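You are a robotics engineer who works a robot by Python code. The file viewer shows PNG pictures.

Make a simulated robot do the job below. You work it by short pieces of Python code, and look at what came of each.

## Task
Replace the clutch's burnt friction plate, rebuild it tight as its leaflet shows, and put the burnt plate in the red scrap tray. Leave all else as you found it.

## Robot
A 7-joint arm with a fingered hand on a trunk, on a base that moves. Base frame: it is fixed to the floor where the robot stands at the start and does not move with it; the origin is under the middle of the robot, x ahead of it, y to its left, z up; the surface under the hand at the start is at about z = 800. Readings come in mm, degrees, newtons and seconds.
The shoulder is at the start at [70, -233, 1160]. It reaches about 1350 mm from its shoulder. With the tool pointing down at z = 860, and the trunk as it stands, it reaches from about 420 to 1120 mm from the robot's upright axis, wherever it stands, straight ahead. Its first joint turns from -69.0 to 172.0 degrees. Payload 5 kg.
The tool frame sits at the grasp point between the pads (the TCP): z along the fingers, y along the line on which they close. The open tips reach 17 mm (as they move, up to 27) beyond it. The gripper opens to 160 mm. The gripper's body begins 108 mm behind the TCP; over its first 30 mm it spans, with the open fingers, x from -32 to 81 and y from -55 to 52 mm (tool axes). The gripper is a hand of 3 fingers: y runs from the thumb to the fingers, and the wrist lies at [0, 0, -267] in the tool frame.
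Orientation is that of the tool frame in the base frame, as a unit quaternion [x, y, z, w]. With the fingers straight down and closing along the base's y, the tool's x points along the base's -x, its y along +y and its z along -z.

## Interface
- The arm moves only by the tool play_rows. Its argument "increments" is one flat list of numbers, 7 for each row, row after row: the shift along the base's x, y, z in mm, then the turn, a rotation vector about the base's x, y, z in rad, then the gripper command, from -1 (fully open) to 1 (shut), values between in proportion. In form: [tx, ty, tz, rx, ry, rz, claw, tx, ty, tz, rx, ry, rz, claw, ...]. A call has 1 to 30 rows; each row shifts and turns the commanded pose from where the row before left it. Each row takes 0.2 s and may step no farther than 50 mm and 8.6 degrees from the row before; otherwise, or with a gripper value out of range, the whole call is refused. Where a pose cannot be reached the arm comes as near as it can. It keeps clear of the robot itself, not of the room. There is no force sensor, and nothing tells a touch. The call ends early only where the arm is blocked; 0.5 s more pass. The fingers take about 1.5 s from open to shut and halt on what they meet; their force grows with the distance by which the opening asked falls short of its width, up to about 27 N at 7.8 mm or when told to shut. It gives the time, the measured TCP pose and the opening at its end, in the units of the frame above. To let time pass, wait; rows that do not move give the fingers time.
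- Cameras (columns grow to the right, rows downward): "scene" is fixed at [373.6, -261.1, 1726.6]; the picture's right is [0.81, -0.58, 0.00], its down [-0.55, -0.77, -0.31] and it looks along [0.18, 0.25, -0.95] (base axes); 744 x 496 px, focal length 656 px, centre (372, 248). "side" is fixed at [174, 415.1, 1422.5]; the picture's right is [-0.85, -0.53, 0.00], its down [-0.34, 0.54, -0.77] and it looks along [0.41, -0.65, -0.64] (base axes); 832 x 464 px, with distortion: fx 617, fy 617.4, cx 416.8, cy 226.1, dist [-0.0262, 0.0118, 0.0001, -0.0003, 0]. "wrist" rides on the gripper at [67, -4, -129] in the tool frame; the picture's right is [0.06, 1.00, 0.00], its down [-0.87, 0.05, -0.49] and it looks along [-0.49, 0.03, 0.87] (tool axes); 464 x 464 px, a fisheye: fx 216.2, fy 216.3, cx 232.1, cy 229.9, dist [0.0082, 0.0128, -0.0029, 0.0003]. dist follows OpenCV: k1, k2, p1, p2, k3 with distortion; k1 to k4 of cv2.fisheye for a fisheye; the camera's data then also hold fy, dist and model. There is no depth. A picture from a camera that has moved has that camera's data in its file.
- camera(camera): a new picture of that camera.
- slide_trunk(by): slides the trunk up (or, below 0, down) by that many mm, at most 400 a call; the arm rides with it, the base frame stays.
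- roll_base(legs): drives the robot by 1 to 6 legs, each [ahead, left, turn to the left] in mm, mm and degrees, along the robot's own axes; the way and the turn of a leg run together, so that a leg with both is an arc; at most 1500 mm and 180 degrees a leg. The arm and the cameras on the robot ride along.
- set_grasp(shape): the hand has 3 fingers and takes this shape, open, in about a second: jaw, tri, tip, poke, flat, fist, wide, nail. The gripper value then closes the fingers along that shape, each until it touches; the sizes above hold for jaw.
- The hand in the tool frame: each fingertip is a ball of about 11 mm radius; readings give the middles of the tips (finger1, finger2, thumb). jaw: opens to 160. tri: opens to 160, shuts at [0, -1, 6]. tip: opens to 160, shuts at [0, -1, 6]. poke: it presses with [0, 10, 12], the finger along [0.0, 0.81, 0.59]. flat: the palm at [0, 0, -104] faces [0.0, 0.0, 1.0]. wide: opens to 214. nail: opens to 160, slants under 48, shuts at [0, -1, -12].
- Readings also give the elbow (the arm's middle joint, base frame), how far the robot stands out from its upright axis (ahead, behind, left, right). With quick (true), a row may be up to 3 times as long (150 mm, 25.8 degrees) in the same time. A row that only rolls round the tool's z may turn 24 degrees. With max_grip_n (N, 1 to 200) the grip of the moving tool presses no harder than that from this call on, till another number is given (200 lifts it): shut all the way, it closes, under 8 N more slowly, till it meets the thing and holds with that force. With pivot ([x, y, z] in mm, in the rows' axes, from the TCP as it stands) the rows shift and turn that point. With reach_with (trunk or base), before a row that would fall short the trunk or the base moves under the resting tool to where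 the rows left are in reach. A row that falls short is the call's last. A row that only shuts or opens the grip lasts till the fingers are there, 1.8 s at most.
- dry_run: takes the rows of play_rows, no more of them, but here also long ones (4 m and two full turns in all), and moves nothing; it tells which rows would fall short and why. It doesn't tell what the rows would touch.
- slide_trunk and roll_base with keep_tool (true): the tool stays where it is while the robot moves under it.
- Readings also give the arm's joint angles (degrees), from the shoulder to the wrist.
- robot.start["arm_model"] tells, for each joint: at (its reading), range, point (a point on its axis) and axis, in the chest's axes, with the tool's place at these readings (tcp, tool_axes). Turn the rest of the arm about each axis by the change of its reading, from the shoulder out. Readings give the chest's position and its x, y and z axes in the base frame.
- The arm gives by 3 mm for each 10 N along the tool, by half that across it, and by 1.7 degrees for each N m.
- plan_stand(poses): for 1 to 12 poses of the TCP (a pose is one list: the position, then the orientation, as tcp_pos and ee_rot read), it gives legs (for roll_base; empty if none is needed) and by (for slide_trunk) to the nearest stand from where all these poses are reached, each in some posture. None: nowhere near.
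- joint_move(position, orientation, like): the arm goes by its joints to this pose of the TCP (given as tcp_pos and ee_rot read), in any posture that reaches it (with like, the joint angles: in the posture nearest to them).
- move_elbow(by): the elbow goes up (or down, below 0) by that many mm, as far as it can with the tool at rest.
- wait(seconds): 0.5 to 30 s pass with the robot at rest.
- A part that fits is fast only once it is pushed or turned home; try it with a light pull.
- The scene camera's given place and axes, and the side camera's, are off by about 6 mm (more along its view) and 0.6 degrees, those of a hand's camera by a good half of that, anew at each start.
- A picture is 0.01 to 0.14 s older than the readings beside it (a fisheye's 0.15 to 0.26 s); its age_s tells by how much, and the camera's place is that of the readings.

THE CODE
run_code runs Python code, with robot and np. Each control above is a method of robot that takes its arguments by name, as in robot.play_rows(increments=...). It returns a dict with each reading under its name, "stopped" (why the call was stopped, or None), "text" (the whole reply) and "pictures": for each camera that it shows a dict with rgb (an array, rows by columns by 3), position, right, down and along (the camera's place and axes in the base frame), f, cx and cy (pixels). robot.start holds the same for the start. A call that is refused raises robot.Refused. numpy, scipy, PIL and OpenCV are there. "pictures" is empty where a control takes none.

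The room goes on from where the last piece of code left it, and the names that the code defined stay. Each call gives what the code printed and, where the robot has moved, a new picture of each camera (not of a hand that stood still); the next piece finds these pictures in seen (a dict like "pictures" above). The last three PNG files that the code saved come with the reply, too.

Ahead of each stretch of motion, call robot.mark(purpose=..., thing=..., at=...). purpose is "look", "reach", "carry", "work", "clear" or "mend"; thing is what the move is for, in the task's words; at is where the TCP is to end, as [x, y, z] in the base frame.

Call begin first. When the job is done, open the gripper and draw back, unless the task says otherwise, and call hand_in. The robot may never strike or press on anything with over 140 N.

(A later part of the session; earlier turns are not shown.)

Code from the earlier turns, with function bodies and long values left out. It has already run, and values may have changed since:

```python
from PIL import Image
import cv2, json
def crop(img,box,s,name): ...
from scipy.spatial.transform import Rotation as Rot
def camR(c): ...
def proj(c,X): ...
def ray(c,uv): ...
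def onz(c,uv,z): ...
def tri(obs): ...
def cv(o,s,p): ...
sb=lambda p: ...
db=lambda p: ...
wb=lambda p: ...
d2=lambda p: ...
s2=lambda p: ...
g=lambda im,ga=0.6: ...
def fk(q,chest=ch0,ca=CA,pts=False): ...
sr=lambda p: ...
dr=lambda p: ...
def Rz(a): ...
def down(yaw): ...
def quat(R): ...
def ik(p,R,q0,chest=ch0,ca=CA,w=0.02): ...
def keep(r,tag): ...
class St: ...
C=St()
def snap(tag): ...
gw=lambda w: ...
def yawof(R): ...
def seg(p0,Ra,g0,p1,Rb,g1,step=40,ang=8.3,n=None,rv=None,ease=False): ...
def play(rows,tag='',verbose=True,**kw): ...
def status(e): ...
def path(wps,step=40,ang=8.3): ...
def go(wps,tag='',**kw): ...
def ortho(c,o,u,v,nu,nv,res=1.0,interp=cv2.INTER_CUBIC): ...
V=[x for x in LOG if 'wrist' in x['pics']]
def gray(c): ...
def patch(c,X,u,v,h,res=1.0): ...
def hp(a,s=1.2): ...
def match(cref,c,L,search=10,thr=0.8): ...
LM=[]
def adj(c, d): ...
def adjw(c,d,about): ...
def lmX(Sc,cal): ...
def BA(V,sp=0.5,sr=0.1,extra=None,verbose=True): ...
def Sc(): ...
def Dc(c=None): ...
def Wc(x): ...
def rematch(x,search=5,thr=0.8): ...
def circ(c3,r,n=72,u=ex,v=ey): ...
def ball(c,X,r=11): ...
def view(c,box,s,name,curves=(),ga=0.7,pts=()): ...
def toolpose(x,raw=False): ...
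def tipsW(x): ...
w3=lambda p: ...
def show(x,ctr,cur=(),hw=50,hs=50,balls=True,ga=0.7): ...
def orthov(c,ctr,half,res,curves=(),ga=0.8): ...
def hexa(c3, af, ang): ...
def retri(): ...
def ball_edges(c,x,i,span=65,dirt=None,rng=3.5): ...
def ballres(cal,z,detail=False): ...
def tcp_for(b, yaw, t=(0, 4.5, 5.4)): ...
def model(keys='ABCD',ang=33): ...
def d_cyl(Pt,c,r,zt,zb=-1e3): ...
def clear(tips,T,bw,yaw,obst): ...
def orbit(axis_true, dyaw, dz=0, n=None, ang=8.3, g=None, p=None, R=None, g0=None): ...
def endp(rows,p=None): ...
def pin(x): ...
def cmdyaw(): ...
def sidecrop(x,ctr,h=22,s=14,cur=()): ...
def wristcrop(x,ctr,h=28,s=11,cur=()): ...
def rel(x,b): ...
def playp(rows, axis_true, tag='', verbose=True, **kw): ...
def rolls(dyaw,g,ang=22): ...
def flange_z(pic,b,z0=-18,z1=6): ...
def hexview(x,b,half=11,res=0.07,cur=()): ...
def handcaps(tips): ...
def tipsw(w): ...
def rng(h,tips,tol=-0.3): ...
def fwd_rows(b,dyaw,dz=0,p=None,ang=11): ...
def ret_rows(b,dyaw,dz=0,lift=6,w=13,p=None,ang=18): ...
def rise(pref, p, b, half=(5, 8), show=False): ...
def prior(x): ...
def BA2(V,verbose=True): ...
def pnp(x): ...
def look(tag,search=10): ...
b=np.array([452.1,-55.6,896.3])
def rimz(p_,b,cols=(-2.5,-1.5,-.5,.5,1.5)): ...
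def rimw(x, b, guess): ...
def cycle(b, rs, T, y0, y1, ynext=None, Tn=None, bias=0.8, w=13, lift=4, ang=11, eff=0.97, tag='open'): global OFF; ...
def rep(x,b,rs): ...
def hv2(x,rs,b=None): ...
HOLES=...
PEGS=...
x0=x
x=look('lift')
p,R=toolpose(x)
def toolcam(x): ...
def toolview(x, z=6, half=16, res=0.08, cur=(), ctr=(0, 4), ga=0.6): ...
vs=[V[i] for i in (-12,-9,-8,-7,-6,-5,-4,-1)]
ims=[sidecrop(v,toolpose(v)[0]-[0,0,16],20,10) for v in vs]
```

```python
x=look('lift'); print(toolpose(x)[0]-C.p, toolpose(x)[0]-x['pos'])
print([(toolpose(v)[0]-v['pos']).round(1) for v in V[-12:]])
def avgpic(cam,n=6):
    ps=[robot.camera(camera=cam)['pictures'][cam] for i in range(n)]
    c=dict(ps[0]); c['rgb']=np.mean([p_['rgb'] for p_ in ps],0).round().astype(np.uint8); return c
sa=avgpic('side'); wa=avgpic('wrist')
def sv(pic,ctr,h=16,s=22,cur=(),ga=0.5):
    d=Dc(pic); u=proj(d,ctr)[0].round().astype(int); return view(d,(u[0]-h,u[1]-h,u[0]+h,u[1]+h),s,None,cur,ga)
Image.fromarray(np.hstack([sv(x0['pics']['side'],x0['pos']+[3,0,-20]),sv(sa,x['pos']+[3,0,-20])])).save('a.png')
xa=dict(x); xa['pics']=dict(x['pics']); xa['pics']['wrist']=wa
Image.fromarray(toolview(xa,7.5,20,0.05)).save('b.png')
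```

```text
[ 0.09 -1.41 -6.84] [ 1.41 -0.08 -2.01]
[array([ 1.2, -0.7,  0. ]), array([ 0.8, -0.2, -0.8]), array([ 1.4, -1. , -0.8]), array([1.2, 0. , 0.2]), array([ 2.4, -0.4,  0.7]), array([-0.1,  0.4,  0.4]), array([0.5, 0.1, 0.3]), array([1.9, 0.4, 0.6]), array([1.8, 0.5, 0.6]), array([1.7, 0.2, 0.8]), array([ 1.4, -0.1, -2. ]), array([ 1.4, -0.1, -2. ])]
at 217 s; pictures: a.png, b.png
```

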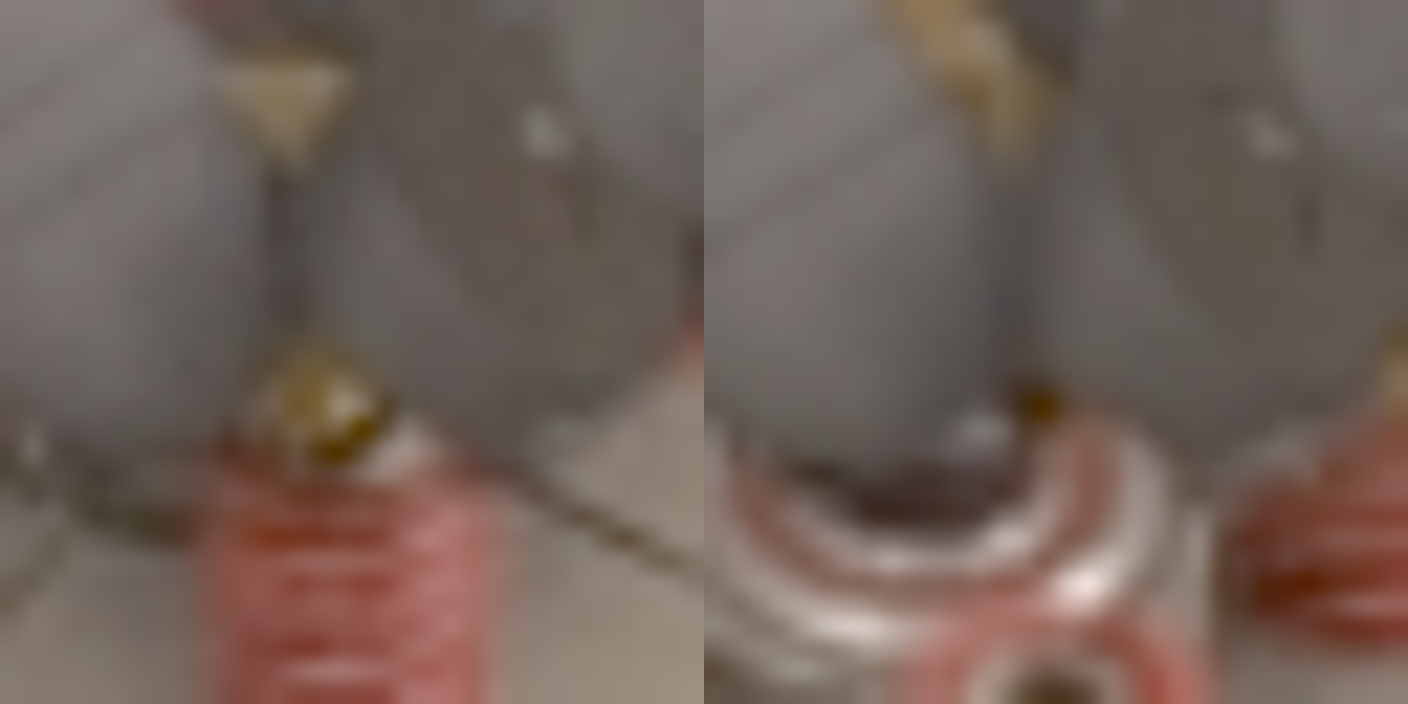

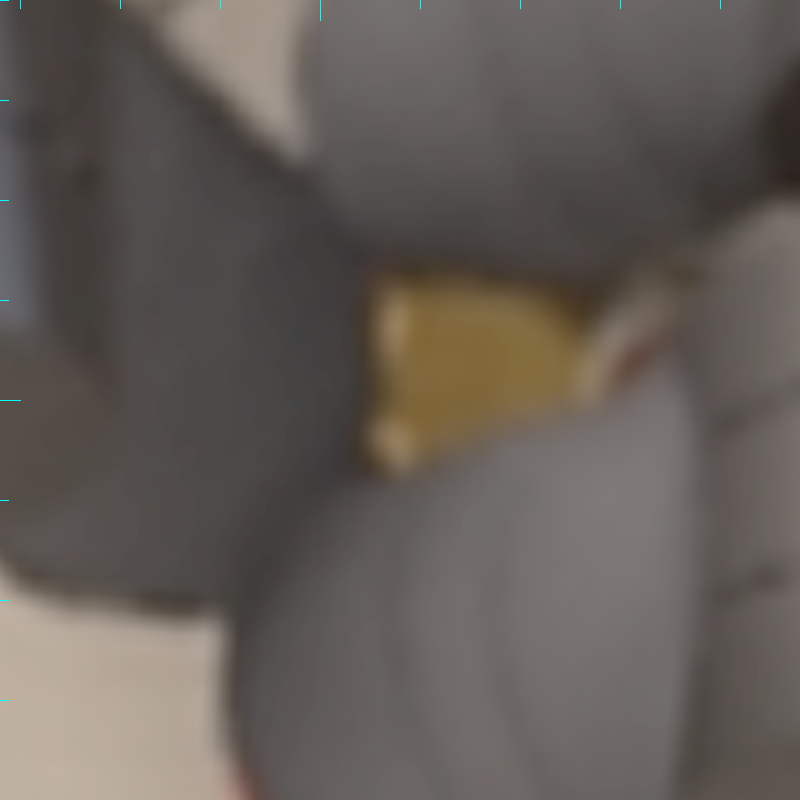

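```python
def boltcurves(H,tx,ty,p,R,ang=30,L=19,af=11.4,fr=9.2):
    # H: centre of the head's top (tool); tx,ty: tip's lean toward tool x,y in degrees
    Q=Rot.from_rotvec(np.radians([-ty,tx,0])).as_matrix()
    W=lambda Y:(np.array(H)+Y@Q.T)@R.T+p
    return [W(hexa([0,0,0],af,ang)),(W(circ([0,0,8],fr)),(0,255,255)),(W(circ([0,0,L],2.8)),(255,0,255)),(W(np.array([[0,0,0],[0,0,L]])),(255,0,255))]
p,R=toolpose(x0)
ims=[]
for tx,ty in ((0,0),(0,-10),(0,-20),(-10,-10)):
    ims.append(sv(x0['pics']['side'],x0['pos']+[3,0,-17],14,14,boltcurves((-0.5,8.2,7.5),tx,ty,p,R,90)+[(ball(Dc(),t,r_),(255,255,255)) for t,r_ in zip(tipsW(x0),(10.5,10.5,12))]+[(circ([452.1,-55.6,886],3),(255,255,0))]))
p,R=x['pos']+[1.5,0,0.3],toolpose(x)[1]
for tx,ty in ((0,0),(0,-10),(0,-20),(-10,-10)):
    ims.append(sv(sa,x['pos']+[3,0,-20],14,14,boltcurves((-0.5,8.2,7.5),tx,ty,p,R,90)+[(ball(Dc(),p+R@t,r_),(255,255,255)) for t,r_ in zip(x['tips'],(10.5,10.5,12))]+[(circ([452.1,-55.6,886],3),(255,255,0))]))
Image.fromarray(np.vstack([np.hstack(ims[:4]),np.hstack(ims[4:])])).save('a.png')
```

```text
at 217 s; pictures: a.png
```

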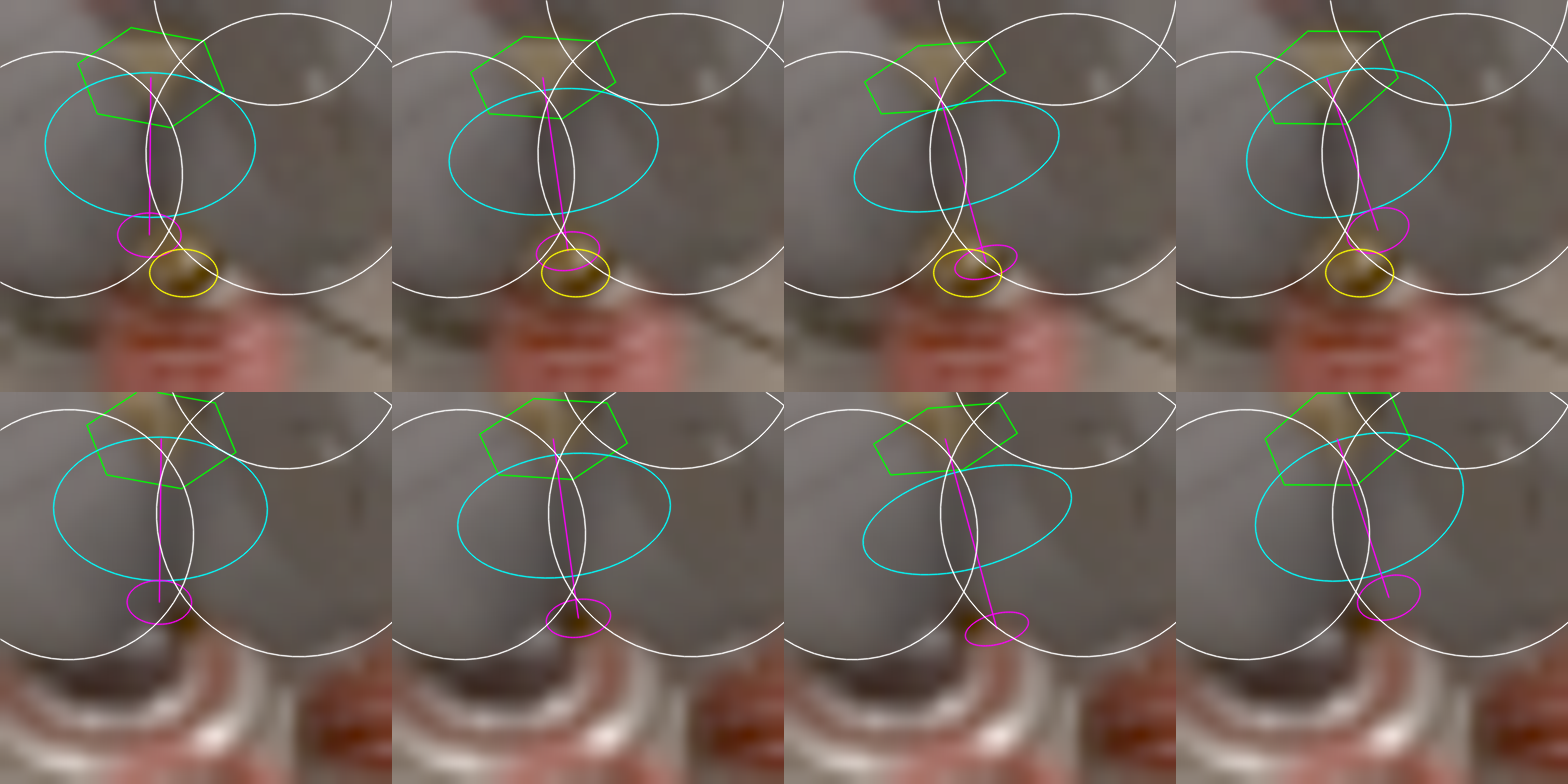

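```python
print(rel(x0,np.array([452.1,-55.6,886])))
for v in (x0,x,V[-8],V[-12]):
    k=list(v['obs']); X=np.array([LM[i]['X'] for i in k]); U=np.array([v['obs'][i] for i in k])
    r_=proj(Wc(v),X)-U
    from collections import Counter
    print(v['tag'],len(k),Counter(LM[i]['pl'] for i in k),np.sqrt((r_**2).mean()).round(2),v['d'].round(2))
print(Counter(L['pl'] for L in LM))
```

```text
[-1.62  5.01 29.73]
lift 38 Counter({'table': 24, 'leaf': 12, 'board': 2}) 0.4 [-0.42  0.74 -1.28  0.1   0.04  0.04]
lift 45 Counter({'table': 26, 'leaf': 17, 'board': 2}) 0.31 [-1.26  1.06 -2.19  0.04  0.03  0.03]
t 33 Counter({'table': 22, 'leaf': 9, 'board': 2}) 0.24 [ 0.53  0.6  -0.17  0.01 -0.05 -3.68]
t 45 Counter({'table': 29, 'leaf': 15, 'board': 1}) 0.24 [-1.17  0.3  -0.7   0.42  0.06 -3.82]
Counter({'table': 88, 'leaf': 60, 'board': 3})
at 217 s; pictures: none, as the robot has not moved
```

```python
from scipy.interpolate import CubicSpline, PchipInterpolator
OFF=np.array([0.4,-0.9,-4.3])
def bez(P_,s):
    P_=[np.array(p,float) for p in P_]
    while len(P_)>1: P_=[(1-s)*a+s*b_ for a,b_ in zip(P_[:-1],P_[1:])]
    return P_[0]
def ease(t,a=0.25):
    # trapezoid speed profile
    t=np.clip(t,0,1); v=1/(1-a)
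    return np.where(t<a,v*t*t/(2*a),np.where(t>1-a,1-v*(1-t)**2/(2*a),v*(t-a/2)))
def flow(ctrl,R1,dyaw,n,g1=None,rs=(0,1),gs=(0,1),p0=None,R0_=None,g0=None,a=0.25):
    # rows along a Bezier curve from the commanded pose; the hand turns dyaw about the upright and ends at R1
    p=C.p.copy() if p0 is None else np.array(p0,float); R=C.R.copy() if R0_ is None else R0_; g0=C.g if g0 is None else g0; g1=g0 if g1 is None else g1
    ss=np.linspace(0,1,201); Q=np.array([bez([p]+list(ctrl),s) for s in ss]); L=np.r_[0,np.cumsum(np.linalg.norm(np.diff(Q,axis=0),axis=1))]
    rv=Rot.from_matrix((Rz(dyaw)@R).T@R1).as_rotvec(); Rs=R.copy(); rows=[]
    for i in range(1,n+1):
        t=i/n; l=ease(t,a)*L[-1]; p1=np.array([np.interp(l,L,Q[:,k]) for k in range(3)]) if L[-1]>1e-6 else p
        u=float(ease((t-rs[0])/(rs[1]-rs[0]),0.15)); Rn=Rz(dyaw*u)@Rs@Rot.from_rotvec(rv*u).as_matrix()
        gg=g0+(g1-g0)*float(np.clip((t-gs[0])/(gs[1]-gs[0]),0,1))
        rows.append(list(p1-p)+list(Rot.from_matrix(Rn@R.T).as_rotvec())+[gg]); p,R=p1,Rn
    return rows
def still(n=1,g=None): return [[0,0,0,0,0,0,C.g if g is None else g] for i in range(n)]
def rowinfo(rows):
    A=np.array(rows); print(len(rows),'rows, max step %.1f mm, %.1f deg'%(np.linalg.norm(A[:,:3],axis=1).max(),np.degrees(np.linalg.norm(A[:,3:6],axis=1).max())))
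def dry(rows,**kw):
    r=robot.dry_run(increments=[float(v) for row in rows[:30] for v in row],**kw); print(r['text'][:900]); return r
def lean(tx,ty): return Rot.from_rotvec(np.radians([-ty,tx,0])).as_matrix()
RERR=Rz(0.65)
def cmd_for(pt,Rtrue,t):
    # command (p,R) that puts tool point t at the true place pt with the true orientation Rtrue
    return np.array(pt,float)-Rtrue@np.array(t,float)-OFF, RERR.T@Rtrue
TIP=np.array([-1.4,4.9,26.2])
Rt=down(18)@lean(-2,-10).T
p1,R1=cmd_for(HOLES[0]+[0,0,9],Rt,TIP); print(p1,Rt@lean(-2,-10)[:,2])
rows=flow([C.p+[-10,-60,12],p1+[0,25,100],p1+[0,0,60],p1],R1,17.35-255,16,rs=(0,0.92))+still(2)
rowinfo(rows); print((C.p+np.cumsum(np.array(rows)[:,:3],0)).round(0).tolist()); dry(rows)
```

```text
[ 386.02 -243.38  857.78] [ 0. -0. -1.]
18 rows, max step 21.1 mm, 19.0 deg
[[447.0, -55.0, 942.0], [445.0, -63.0, 943.0], [442.0, -75.0, 945.0], [437.0, -93.0, 947.0], [430.0, -113.0, 948.0], [423.0, -133.0, 948.0], [416.0, -153.0, 947.0], [409.0, -172.0, 944.0], [402.0, -192.0, 939.0], [395.0, -210.0, 930.0], [390.0, -225.0, 917.0], [387.0, -236.0, 899.0], [386.0, -242.0, 881.0], [386.0, -243.0, 868.0], [386.0, -243.0, 860.0], [386.0, -243.0, 858.0], [386.0, -243.0, 858.0], [386.0, -243.0, 858.0]]
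every row is in reach
fingertips at the last pose, as now bent (base frame): [[370.0, -244.0, 849.0], [397.0, -230.0, 848.0], [388.0, -251.0, 848.0]]
at 217 s; pictures: scene, wrist, side
```

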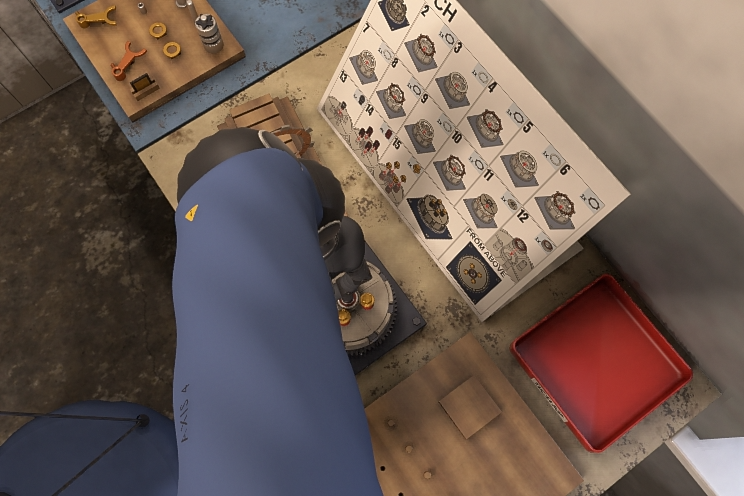

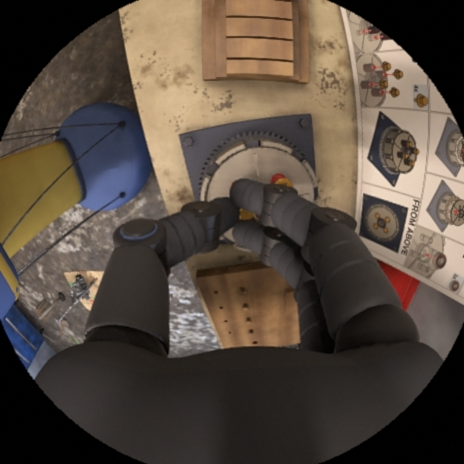

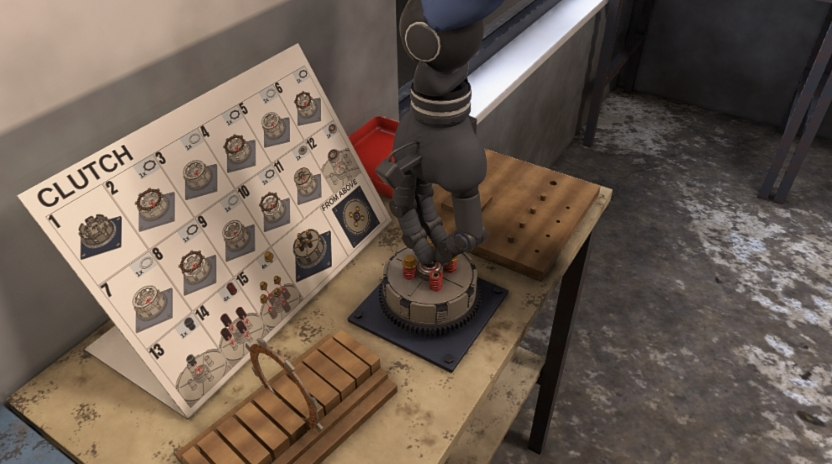

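```python
robot.mark(purpose='carry',thing='clutch bolt',at=list(map(float,p1+OFF-[0,0,12])))
e=play(rows,'over hole',quick=True)
x=look('open'); p,R=toolpose(x); print('pnp',p,len(x['obs']),'off',p-C.p,'pos-C',x['pos']-C.p,np.degrees(Rot.from_matrix(R@C.R.T).as_rotvec()))
print('tip',p+R@TIP)
bc=boltcurves((-0.5,8.2,7.5),-2,-10,p,R,90)
hc=[(circ(h,3.2),(255,255,0)) for h in HOLES]+[(circ(h,4.5),(255,255,0)) for h in PEGS]
sa=avgpic('side',4)
Image.fromarray(np.hstack([sv(sa,p+R@TIP,22,16),sv(sa,p+R@TIP,22,16,bc+hc)])).save('a.png')
c=Wc(x); u=proj(c,HOLES[0])[0].round().astype(int); view(c,(u[0]-130,u[1]-110,u[0]+70,u[1]+60),5,'b.png',bc+hc)
Image.fromarray(toolview(x,7.5,20,0.08)).save('c.png')
```

```text
over hole t 220.6 pos [ 384.9 -243.2  852. ] err [-1.12  0.18 -5.78] rerr [ 0.22 -0.19  0.76] yaw 18.1 w 0.0 
   tips [[15.0, 3.8, 5.8], [-15.6, 8.0, 7.0], [0.3, -8.9, 4.6]] q [ 120.2   50.4 -123.6  124.5  -64.6   17.4   54. ]
pnp [ 385.4  -243.59  853.98] 17 off [-0.62 -0.21 -3.8 ] pos-C [-1.12  0.18 -5.78] [ 0.18 -0.16  0.52]
tip [ 383.07 -234.43  829.02]
at 221 s; pictures: scene, wrist, side, a.png, b.png, c.png
```

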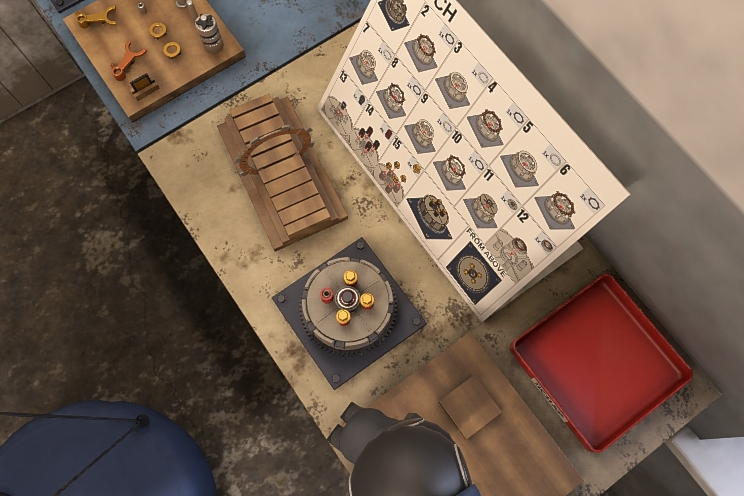

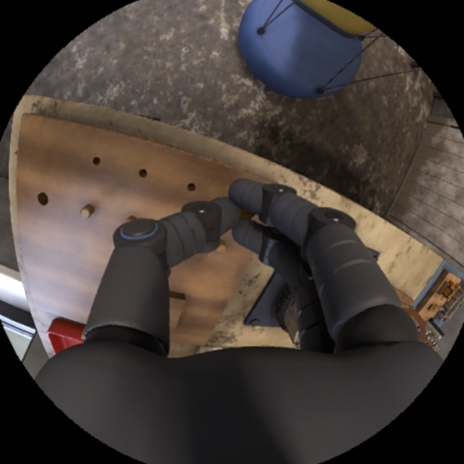

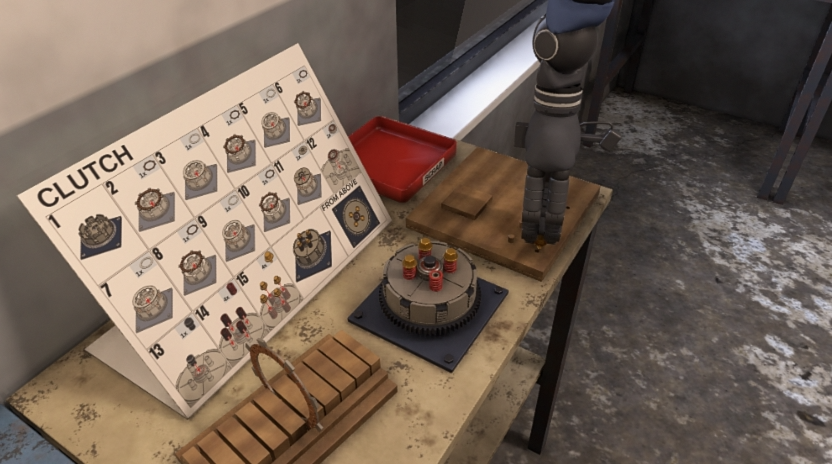

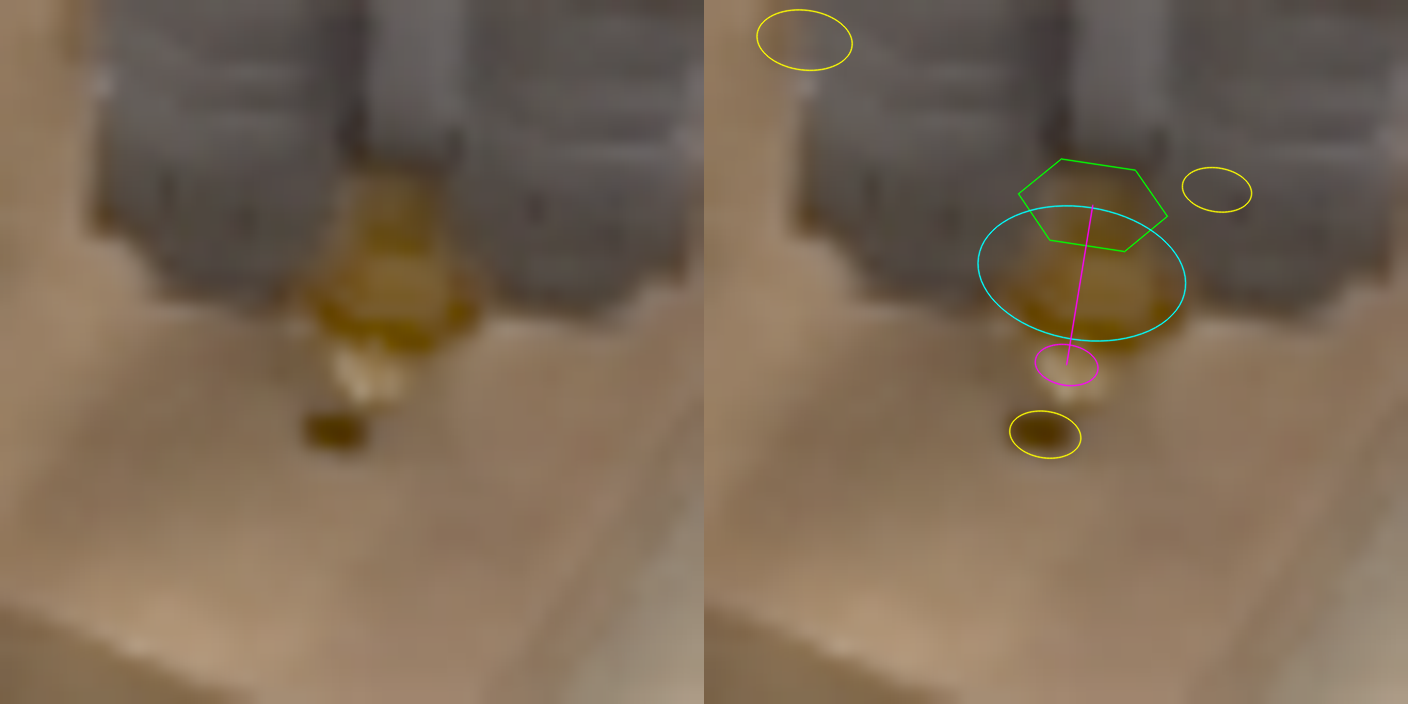

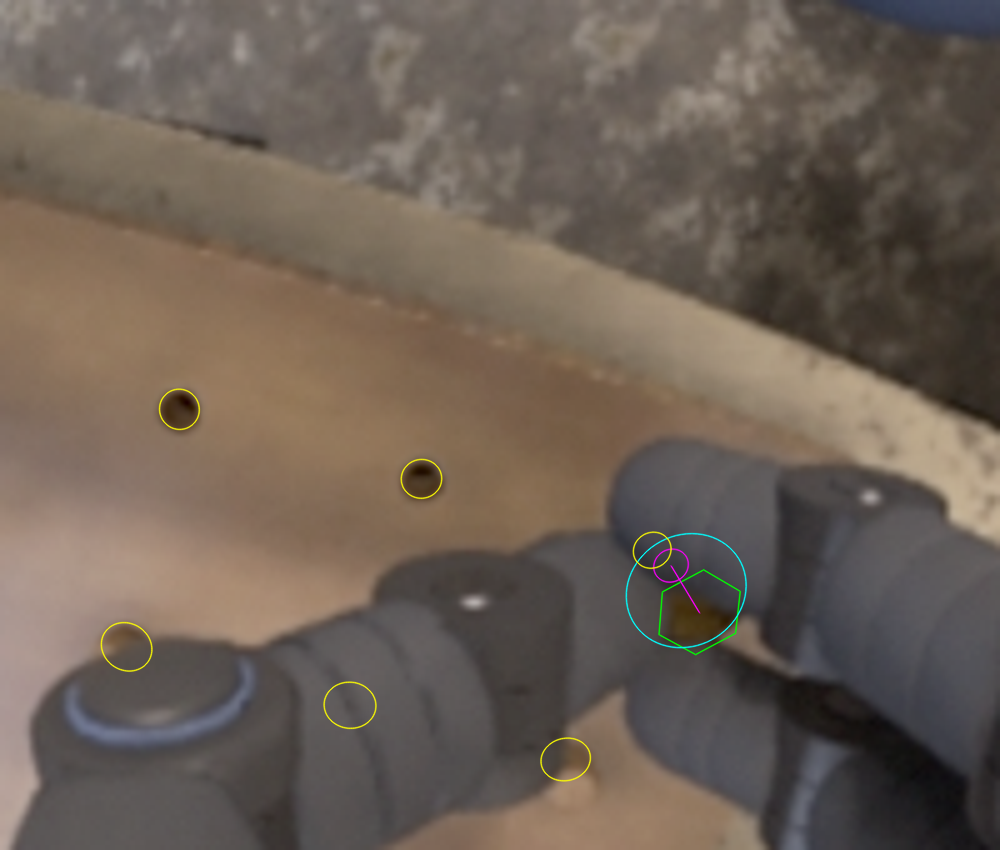

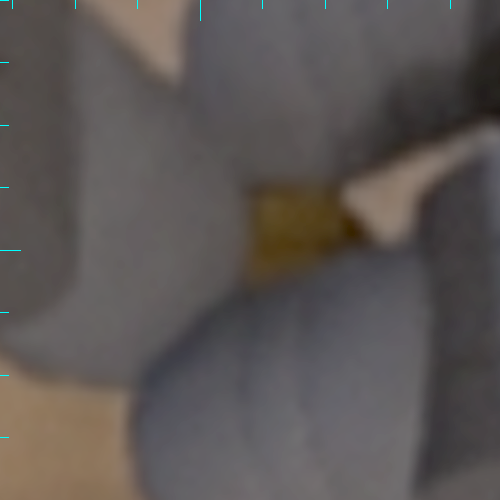

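```python
OFF=p-C.p; RERR=R@C.R.T
TIP=np.array([-0.5,6.8,28.0]); print(p+R@TIP)
Rt=down(18)@lean(0,-5).T
p1,R1=cmd_for(HOLES[0]+[0,0,1.2],Rt,TIP); print(p1-C.p)
e=play(flow([p1],R1,0,3,a=0.34)+still(2),'mouth')
def boardlook(tag,H,tx,ty,L=20.6,hole=None):
    x=look(tag); p,R=toolpose(x); print('pnp',p,len(x['obs']),'off',p-C.p,'pos-C',x['pos']-C.p,'tips',x['tips'].tolist())
    tip=p+R@(np.array(H)+lean(tx,ty)@[0,0,L]); print('tip',tip)
    bc=boltcurves(H,tx,ty,p,R,90,L=L); hc=[(circ(h,3.2),(255,255,0)) for h in HOLES]
    sa=avgpic('side',4); x['sa']=sa; ctr=tip if hole is None else hole
    Image.fromarray(np.hstack([sv(sa,ctr+[0,0,6],16,18),sv(sa,ctr+[0,0,6],16,18,bc+hc),toolview(x,7.5,17.28,0.06)[:576,:576]])).save('a.png')
    return x
x=boardlook('open',(-0.5,8.4,7.5),0,-4.5,hole=HOLES[0])
```

```text
[ 381.49 -232.64  827.61]
[ 0.98 -0.53 -5.98]
mouth t 221.7 pos [ 385.7 -245.1  847.2] err [-1.29 -1.19 -4.6 ] rerr [-0.04 -0.29  0.6 ] yaw 18.1 w 0.0 
   tips [[15.0, 3.8, 5.8], [-15.6, 8.0, 7.0], [0.3, -8.9, 4.6]] q [ 120.4   48.2 -123.8  126.4  -66.3   12.3   57. ]
pnp [ 387.08 -244.9   847.55] 21 off [ 0.08 -0.99 -4.25] pos-C [-1.29 -1.19 -4.6 ] tips [[15.0, 3.8, 5.8], [-15.6, 8.0, 7.0], [0.3, -8.9, 4.6]]
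tip [ 384.73 -236.12  820.16]
at 222 s; pictures: scene, wrist, side, a.png
```

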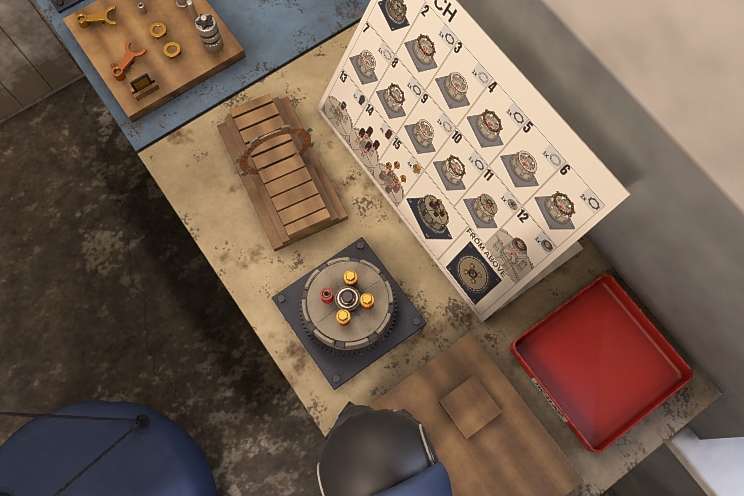

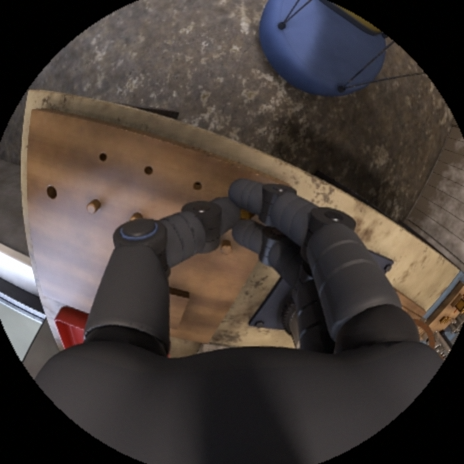

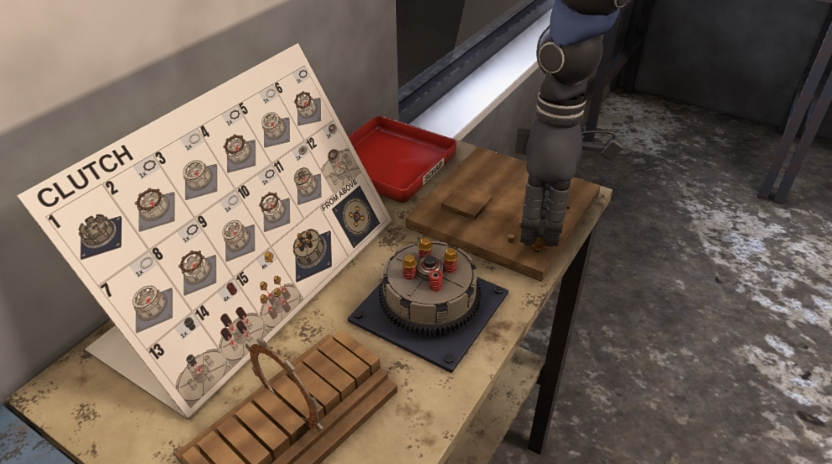

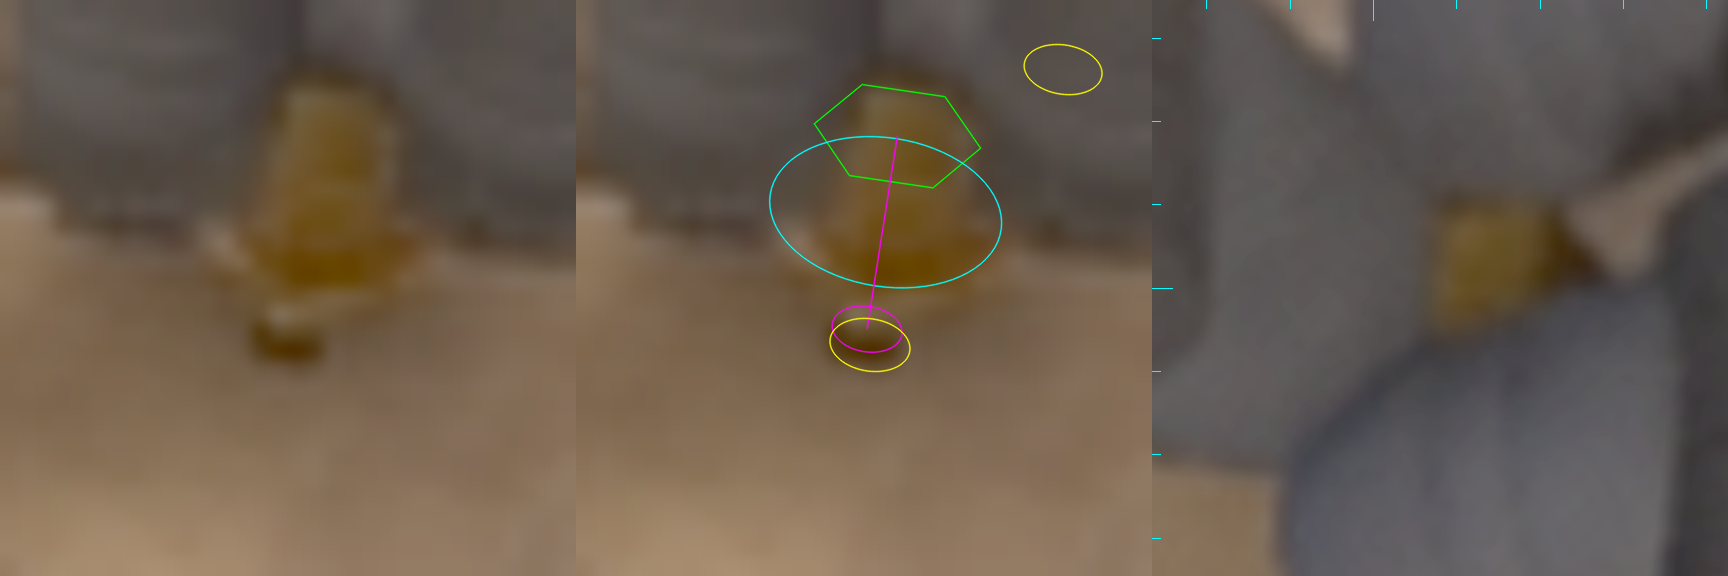

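```python
e=play([[0.05,1.0,-0.3,0,0,0,1],[0,0,-1.7,0,0,0,1],[0,0,-2,0,0,0,1],[0,0,-1.5,0,0,0,1]]+still(2),'in')
x=boardlook('open',(-0.5,8.4,7.5),0,-4.5,hole=HOLES[0])
```

```text
in t 223.0 pos [ 387.3 -242.1  846.3] err [ 0.26  0.81 -0.  ] rerr [-0.06 -0.18  0.6 ] yaw 18.1 w 0.0 
   tips [[15.0, 2.6, 5.3], [-14.4, 8.4, 5.9], [0.3, -8.9, 4.6]] q [ 120.    48.  -123.7  126.2  -66.2   12.2   56.9]
pnp [ 387.38 -242.75  845.94] 25 off [ 0.33  0.15 -0.36] pos-C [ 0.26  0.81 -0.  ] tips [[15.0, 2.6, 5.3], [-14.4, 8.4, 5.9], [0.3, -8.9, 4.6]]
tip [ 384.99 -233.94  818.58]
at 223 s; pictures: scene, wrist, side, a.png
```

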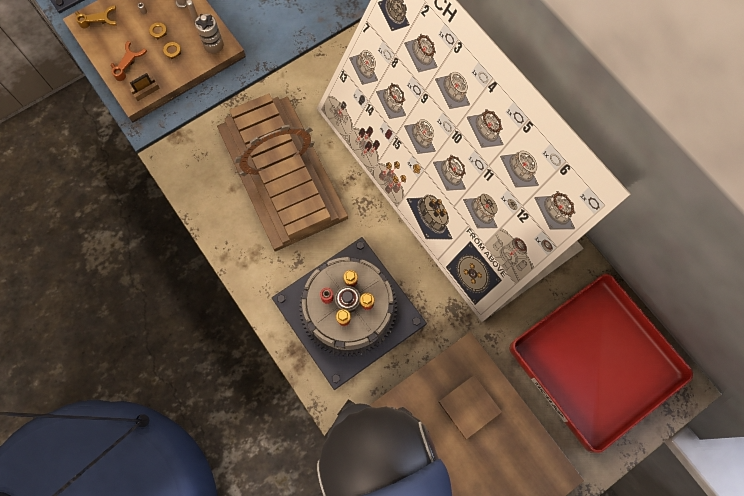

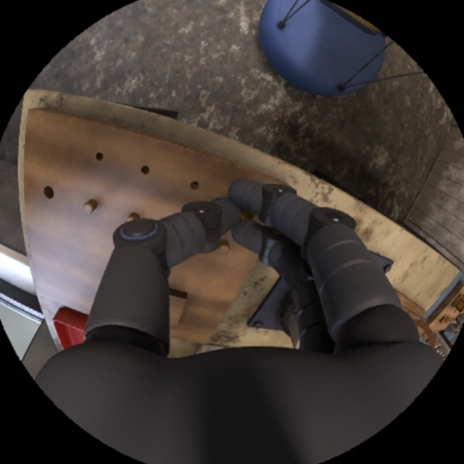

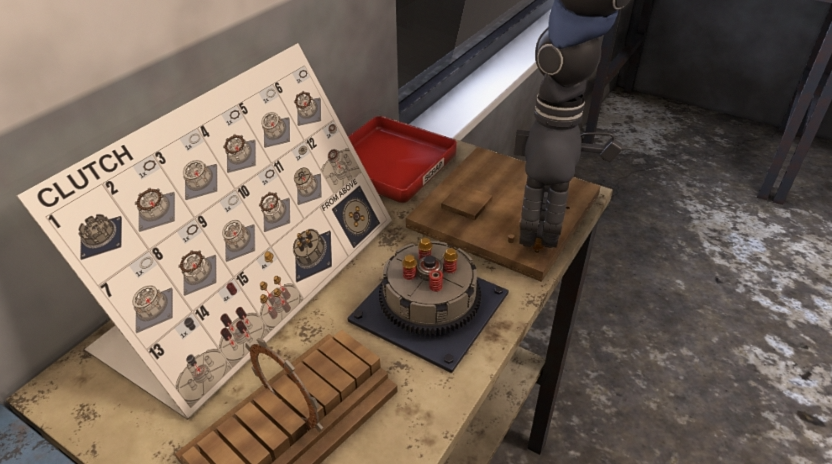

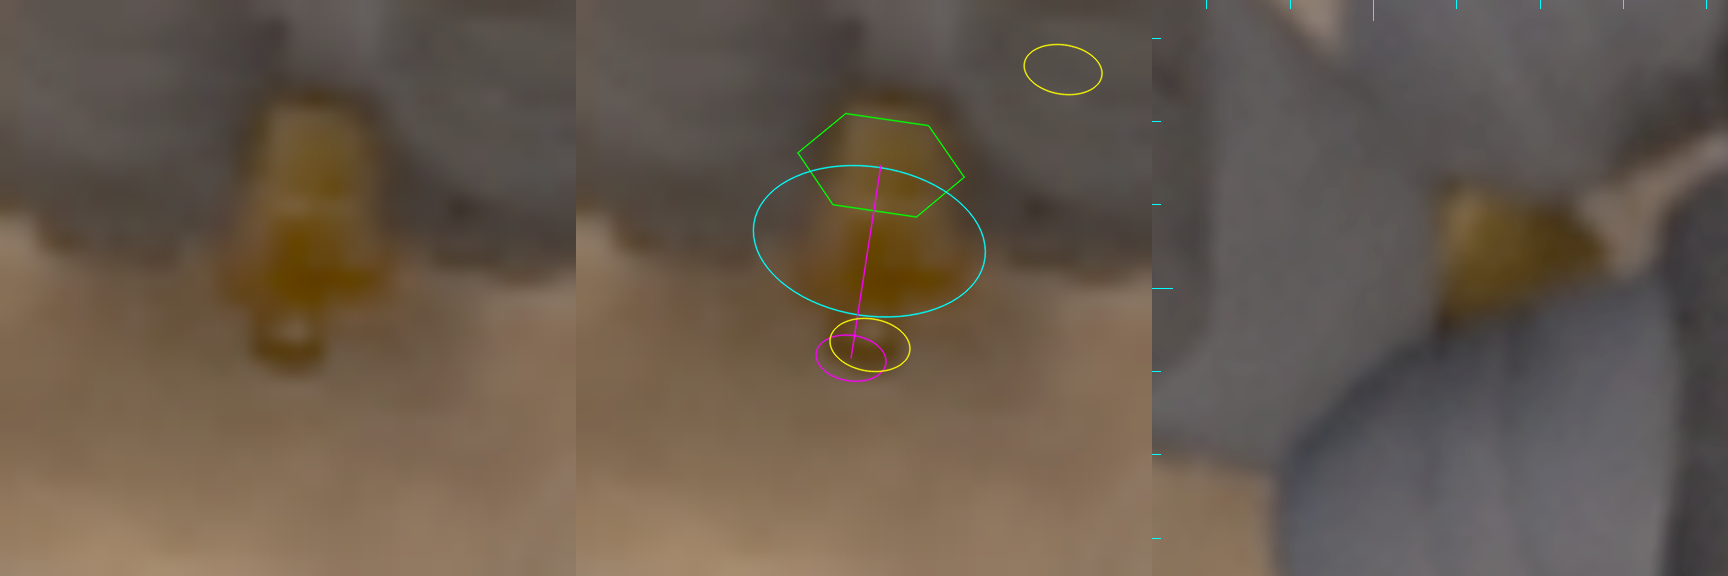

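```python
robot.mark(purpose='mend',thing='clutch bolt',at=[386.2,-241.9,843])
e=play([[0,0,4.6,0,0,0,1],[-0.95,1.8,0.4,0,0,0,1],[0,0,-1.0,0,0,0,1],[0,0,-1.5,0,0,0,1],[0,0,-1.3,0,0,0,1]]+still(2),'in')
x=boardlook('open',(-0.5,7.2,7.5),0,-6.5,L=20,hole=HOLES[0])
```

```text
in t 224.5 pos [ 387.  -241.9  842. ] err [ 0.91 -0.79 -5.5 ] rerr [-0.06 -0.18  0.6 ] yaw 18.1 w 0.0 
   tips [[14.8, 3.3, 5.8], [-14.5, 8.9, 7.0], [0.3, -8.9, 4.6]] q [ 119.7   47.9 -123.6  126.4  -66.2   11.8   57.2]
pnp [ 386.21 -241.48  842.59] 20 off [ 0.11 -0.37 -4.91] pos-C [ 0.91 -0.79 -5.5 ] tips [[14.8, 3.3, 5.8], [-14.5, 8.9, 7.0], [0.3, -8.9, 4.6]]
tip [ 384.42 -234.51  815.72]
at 225 s; pictures: scene, wrist, side, a.png
```

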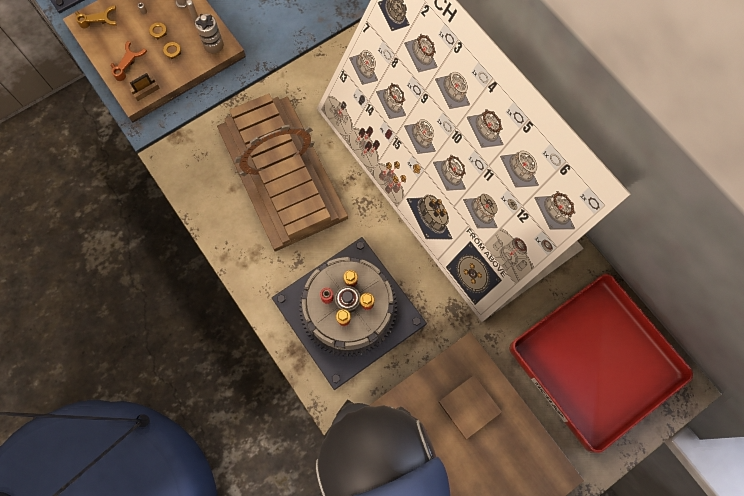

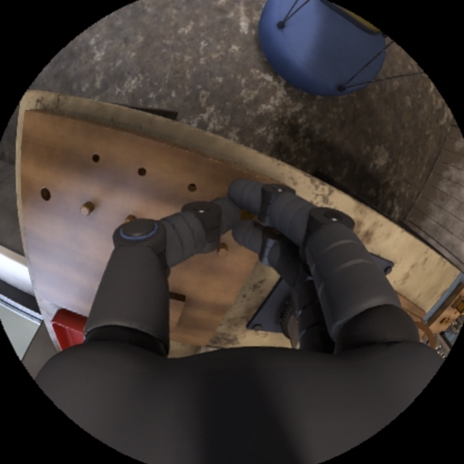

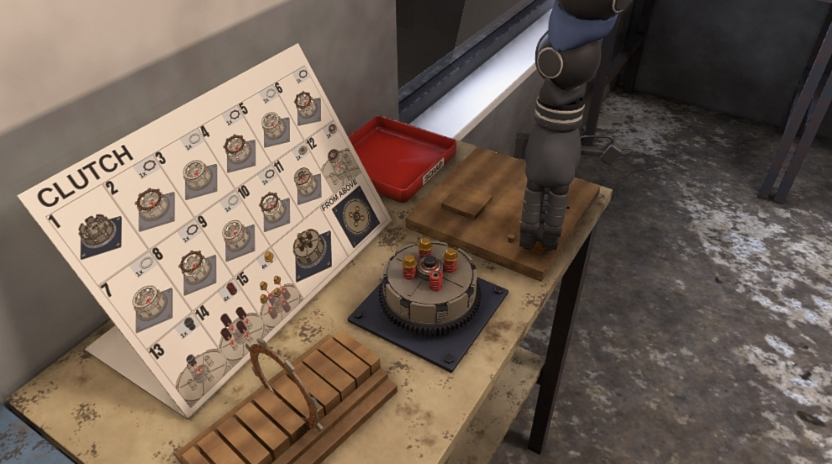

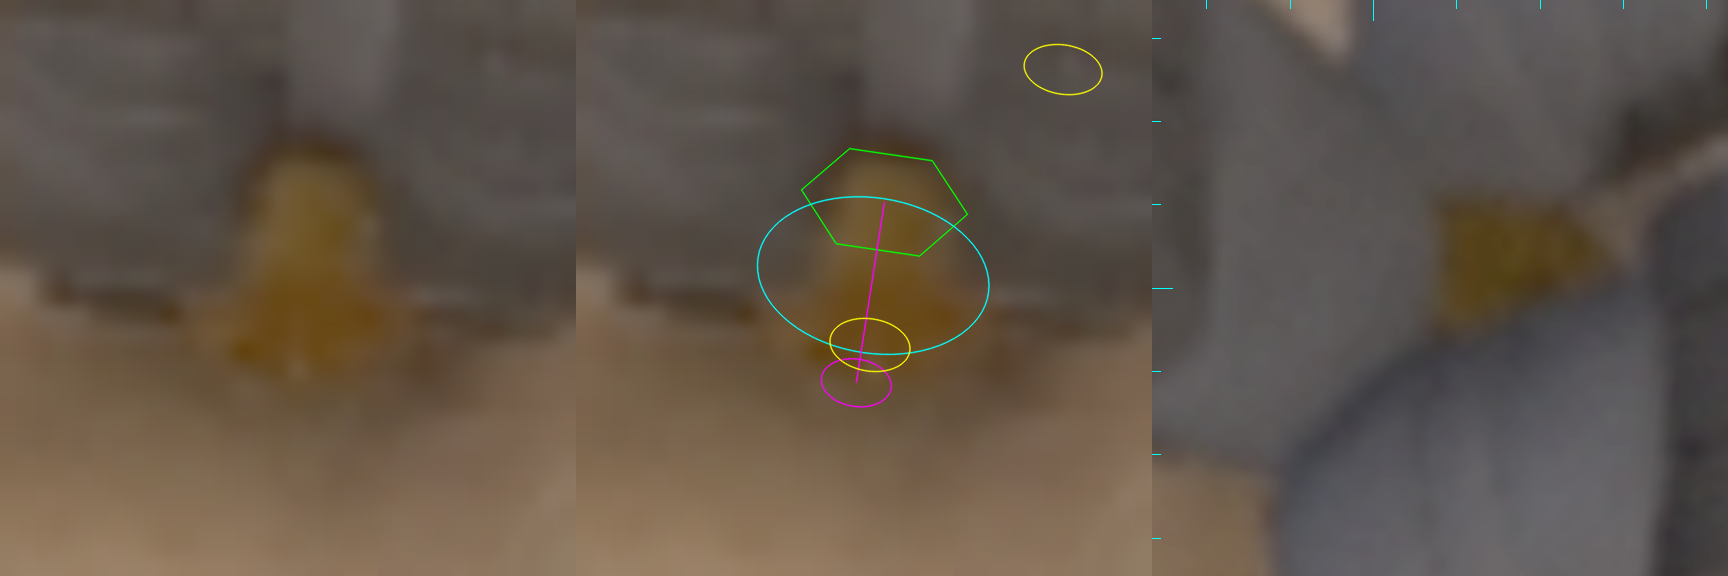

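```python
robot.mark(purpose='carry',thing='clutch bolt',at=[386.2,-241.9,840])
e=play([[0,-0.2,-1.4,0,0,0,1],[0,0,-1.2,0,0,0,1]]+still(2),'in')
x=boardlook('open',(-0.5,7.2,7.5),0,-6.5,L=20,hole=HOLES[0])
o=toolpose(x)[0]-C.p
if o[2]<-3.3:
    robot.mark(purpose='clear',thing='clutch bolt',at=[386.2,-241.9,860])
    g_=gw(14)
    e=play([[0,0,0,0,0,0,g_],[0,0,4,0,0,0,g_],[0,0,8,0,0,0,g_],[0,0,6,0,0,0,g_],[0,0,2,0,0,0,g_]]+still(1,g_),'off')
    x=look('open'); sa=avgpic('side',4)
    cu=[hexa(HOLES[0]+[0,0,9],11.4,18),(circ(HOLES[0]+[0,0,1],9.2),(0,255,255))]
    Image.fromarray(np.hstack([sv(sa,HOLES[0]+[0,0,6],16,18),sv(sa,HOLES[0]+[0,0,6],16,18,cu),wristcrop(x,HOLES[0]+[0,0,6],24,12,cu)])).save('b.png')
```

```text
in t 225.4 pos [ 385.7 -242.2  841.2] err [-0.39 -0.89 -3.7 ] rerr [-0.04 -0.29  0.6 ] yaw 18.1 w 0.0 
   tips [[14.8, 3.3, 5.8], [-14.5, 8.9, 7.0], [0.3, -8.9, 4.6]] q [ 119.5   48.  -123.6  126.5  -66.1   11.6   57.2]
pnp [ 385.83 -241.7   840.83] 23 off [-0.26 -0.39 -4.07] pos-C [-0.39 -0.89 -3.7 ] tips [[14.8, 3.3, 5.8], [-14.5, 8.9, 7.0], [0.3, -8.9, 4.6]]
tip [ 384.06 -234.72  813.96]
off t 227.7 pos [ 384.4 -241.1  860.1] err [-1.69  0.21 -4.8 ] rerr [-0.06 -0.18  0.6 ] yaw 18.1 w 14.4 
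   tips [[15.0, 17.8, 6.0], [-15.3, 17.8, 6.4], [0.4, -18.9, 4.9]] q [ 121.9   47.8 -123.6  126.8  -66.6   13.8   57.7]
at 228 s; pictures: scene, wrist, side, a.png, b.png
```

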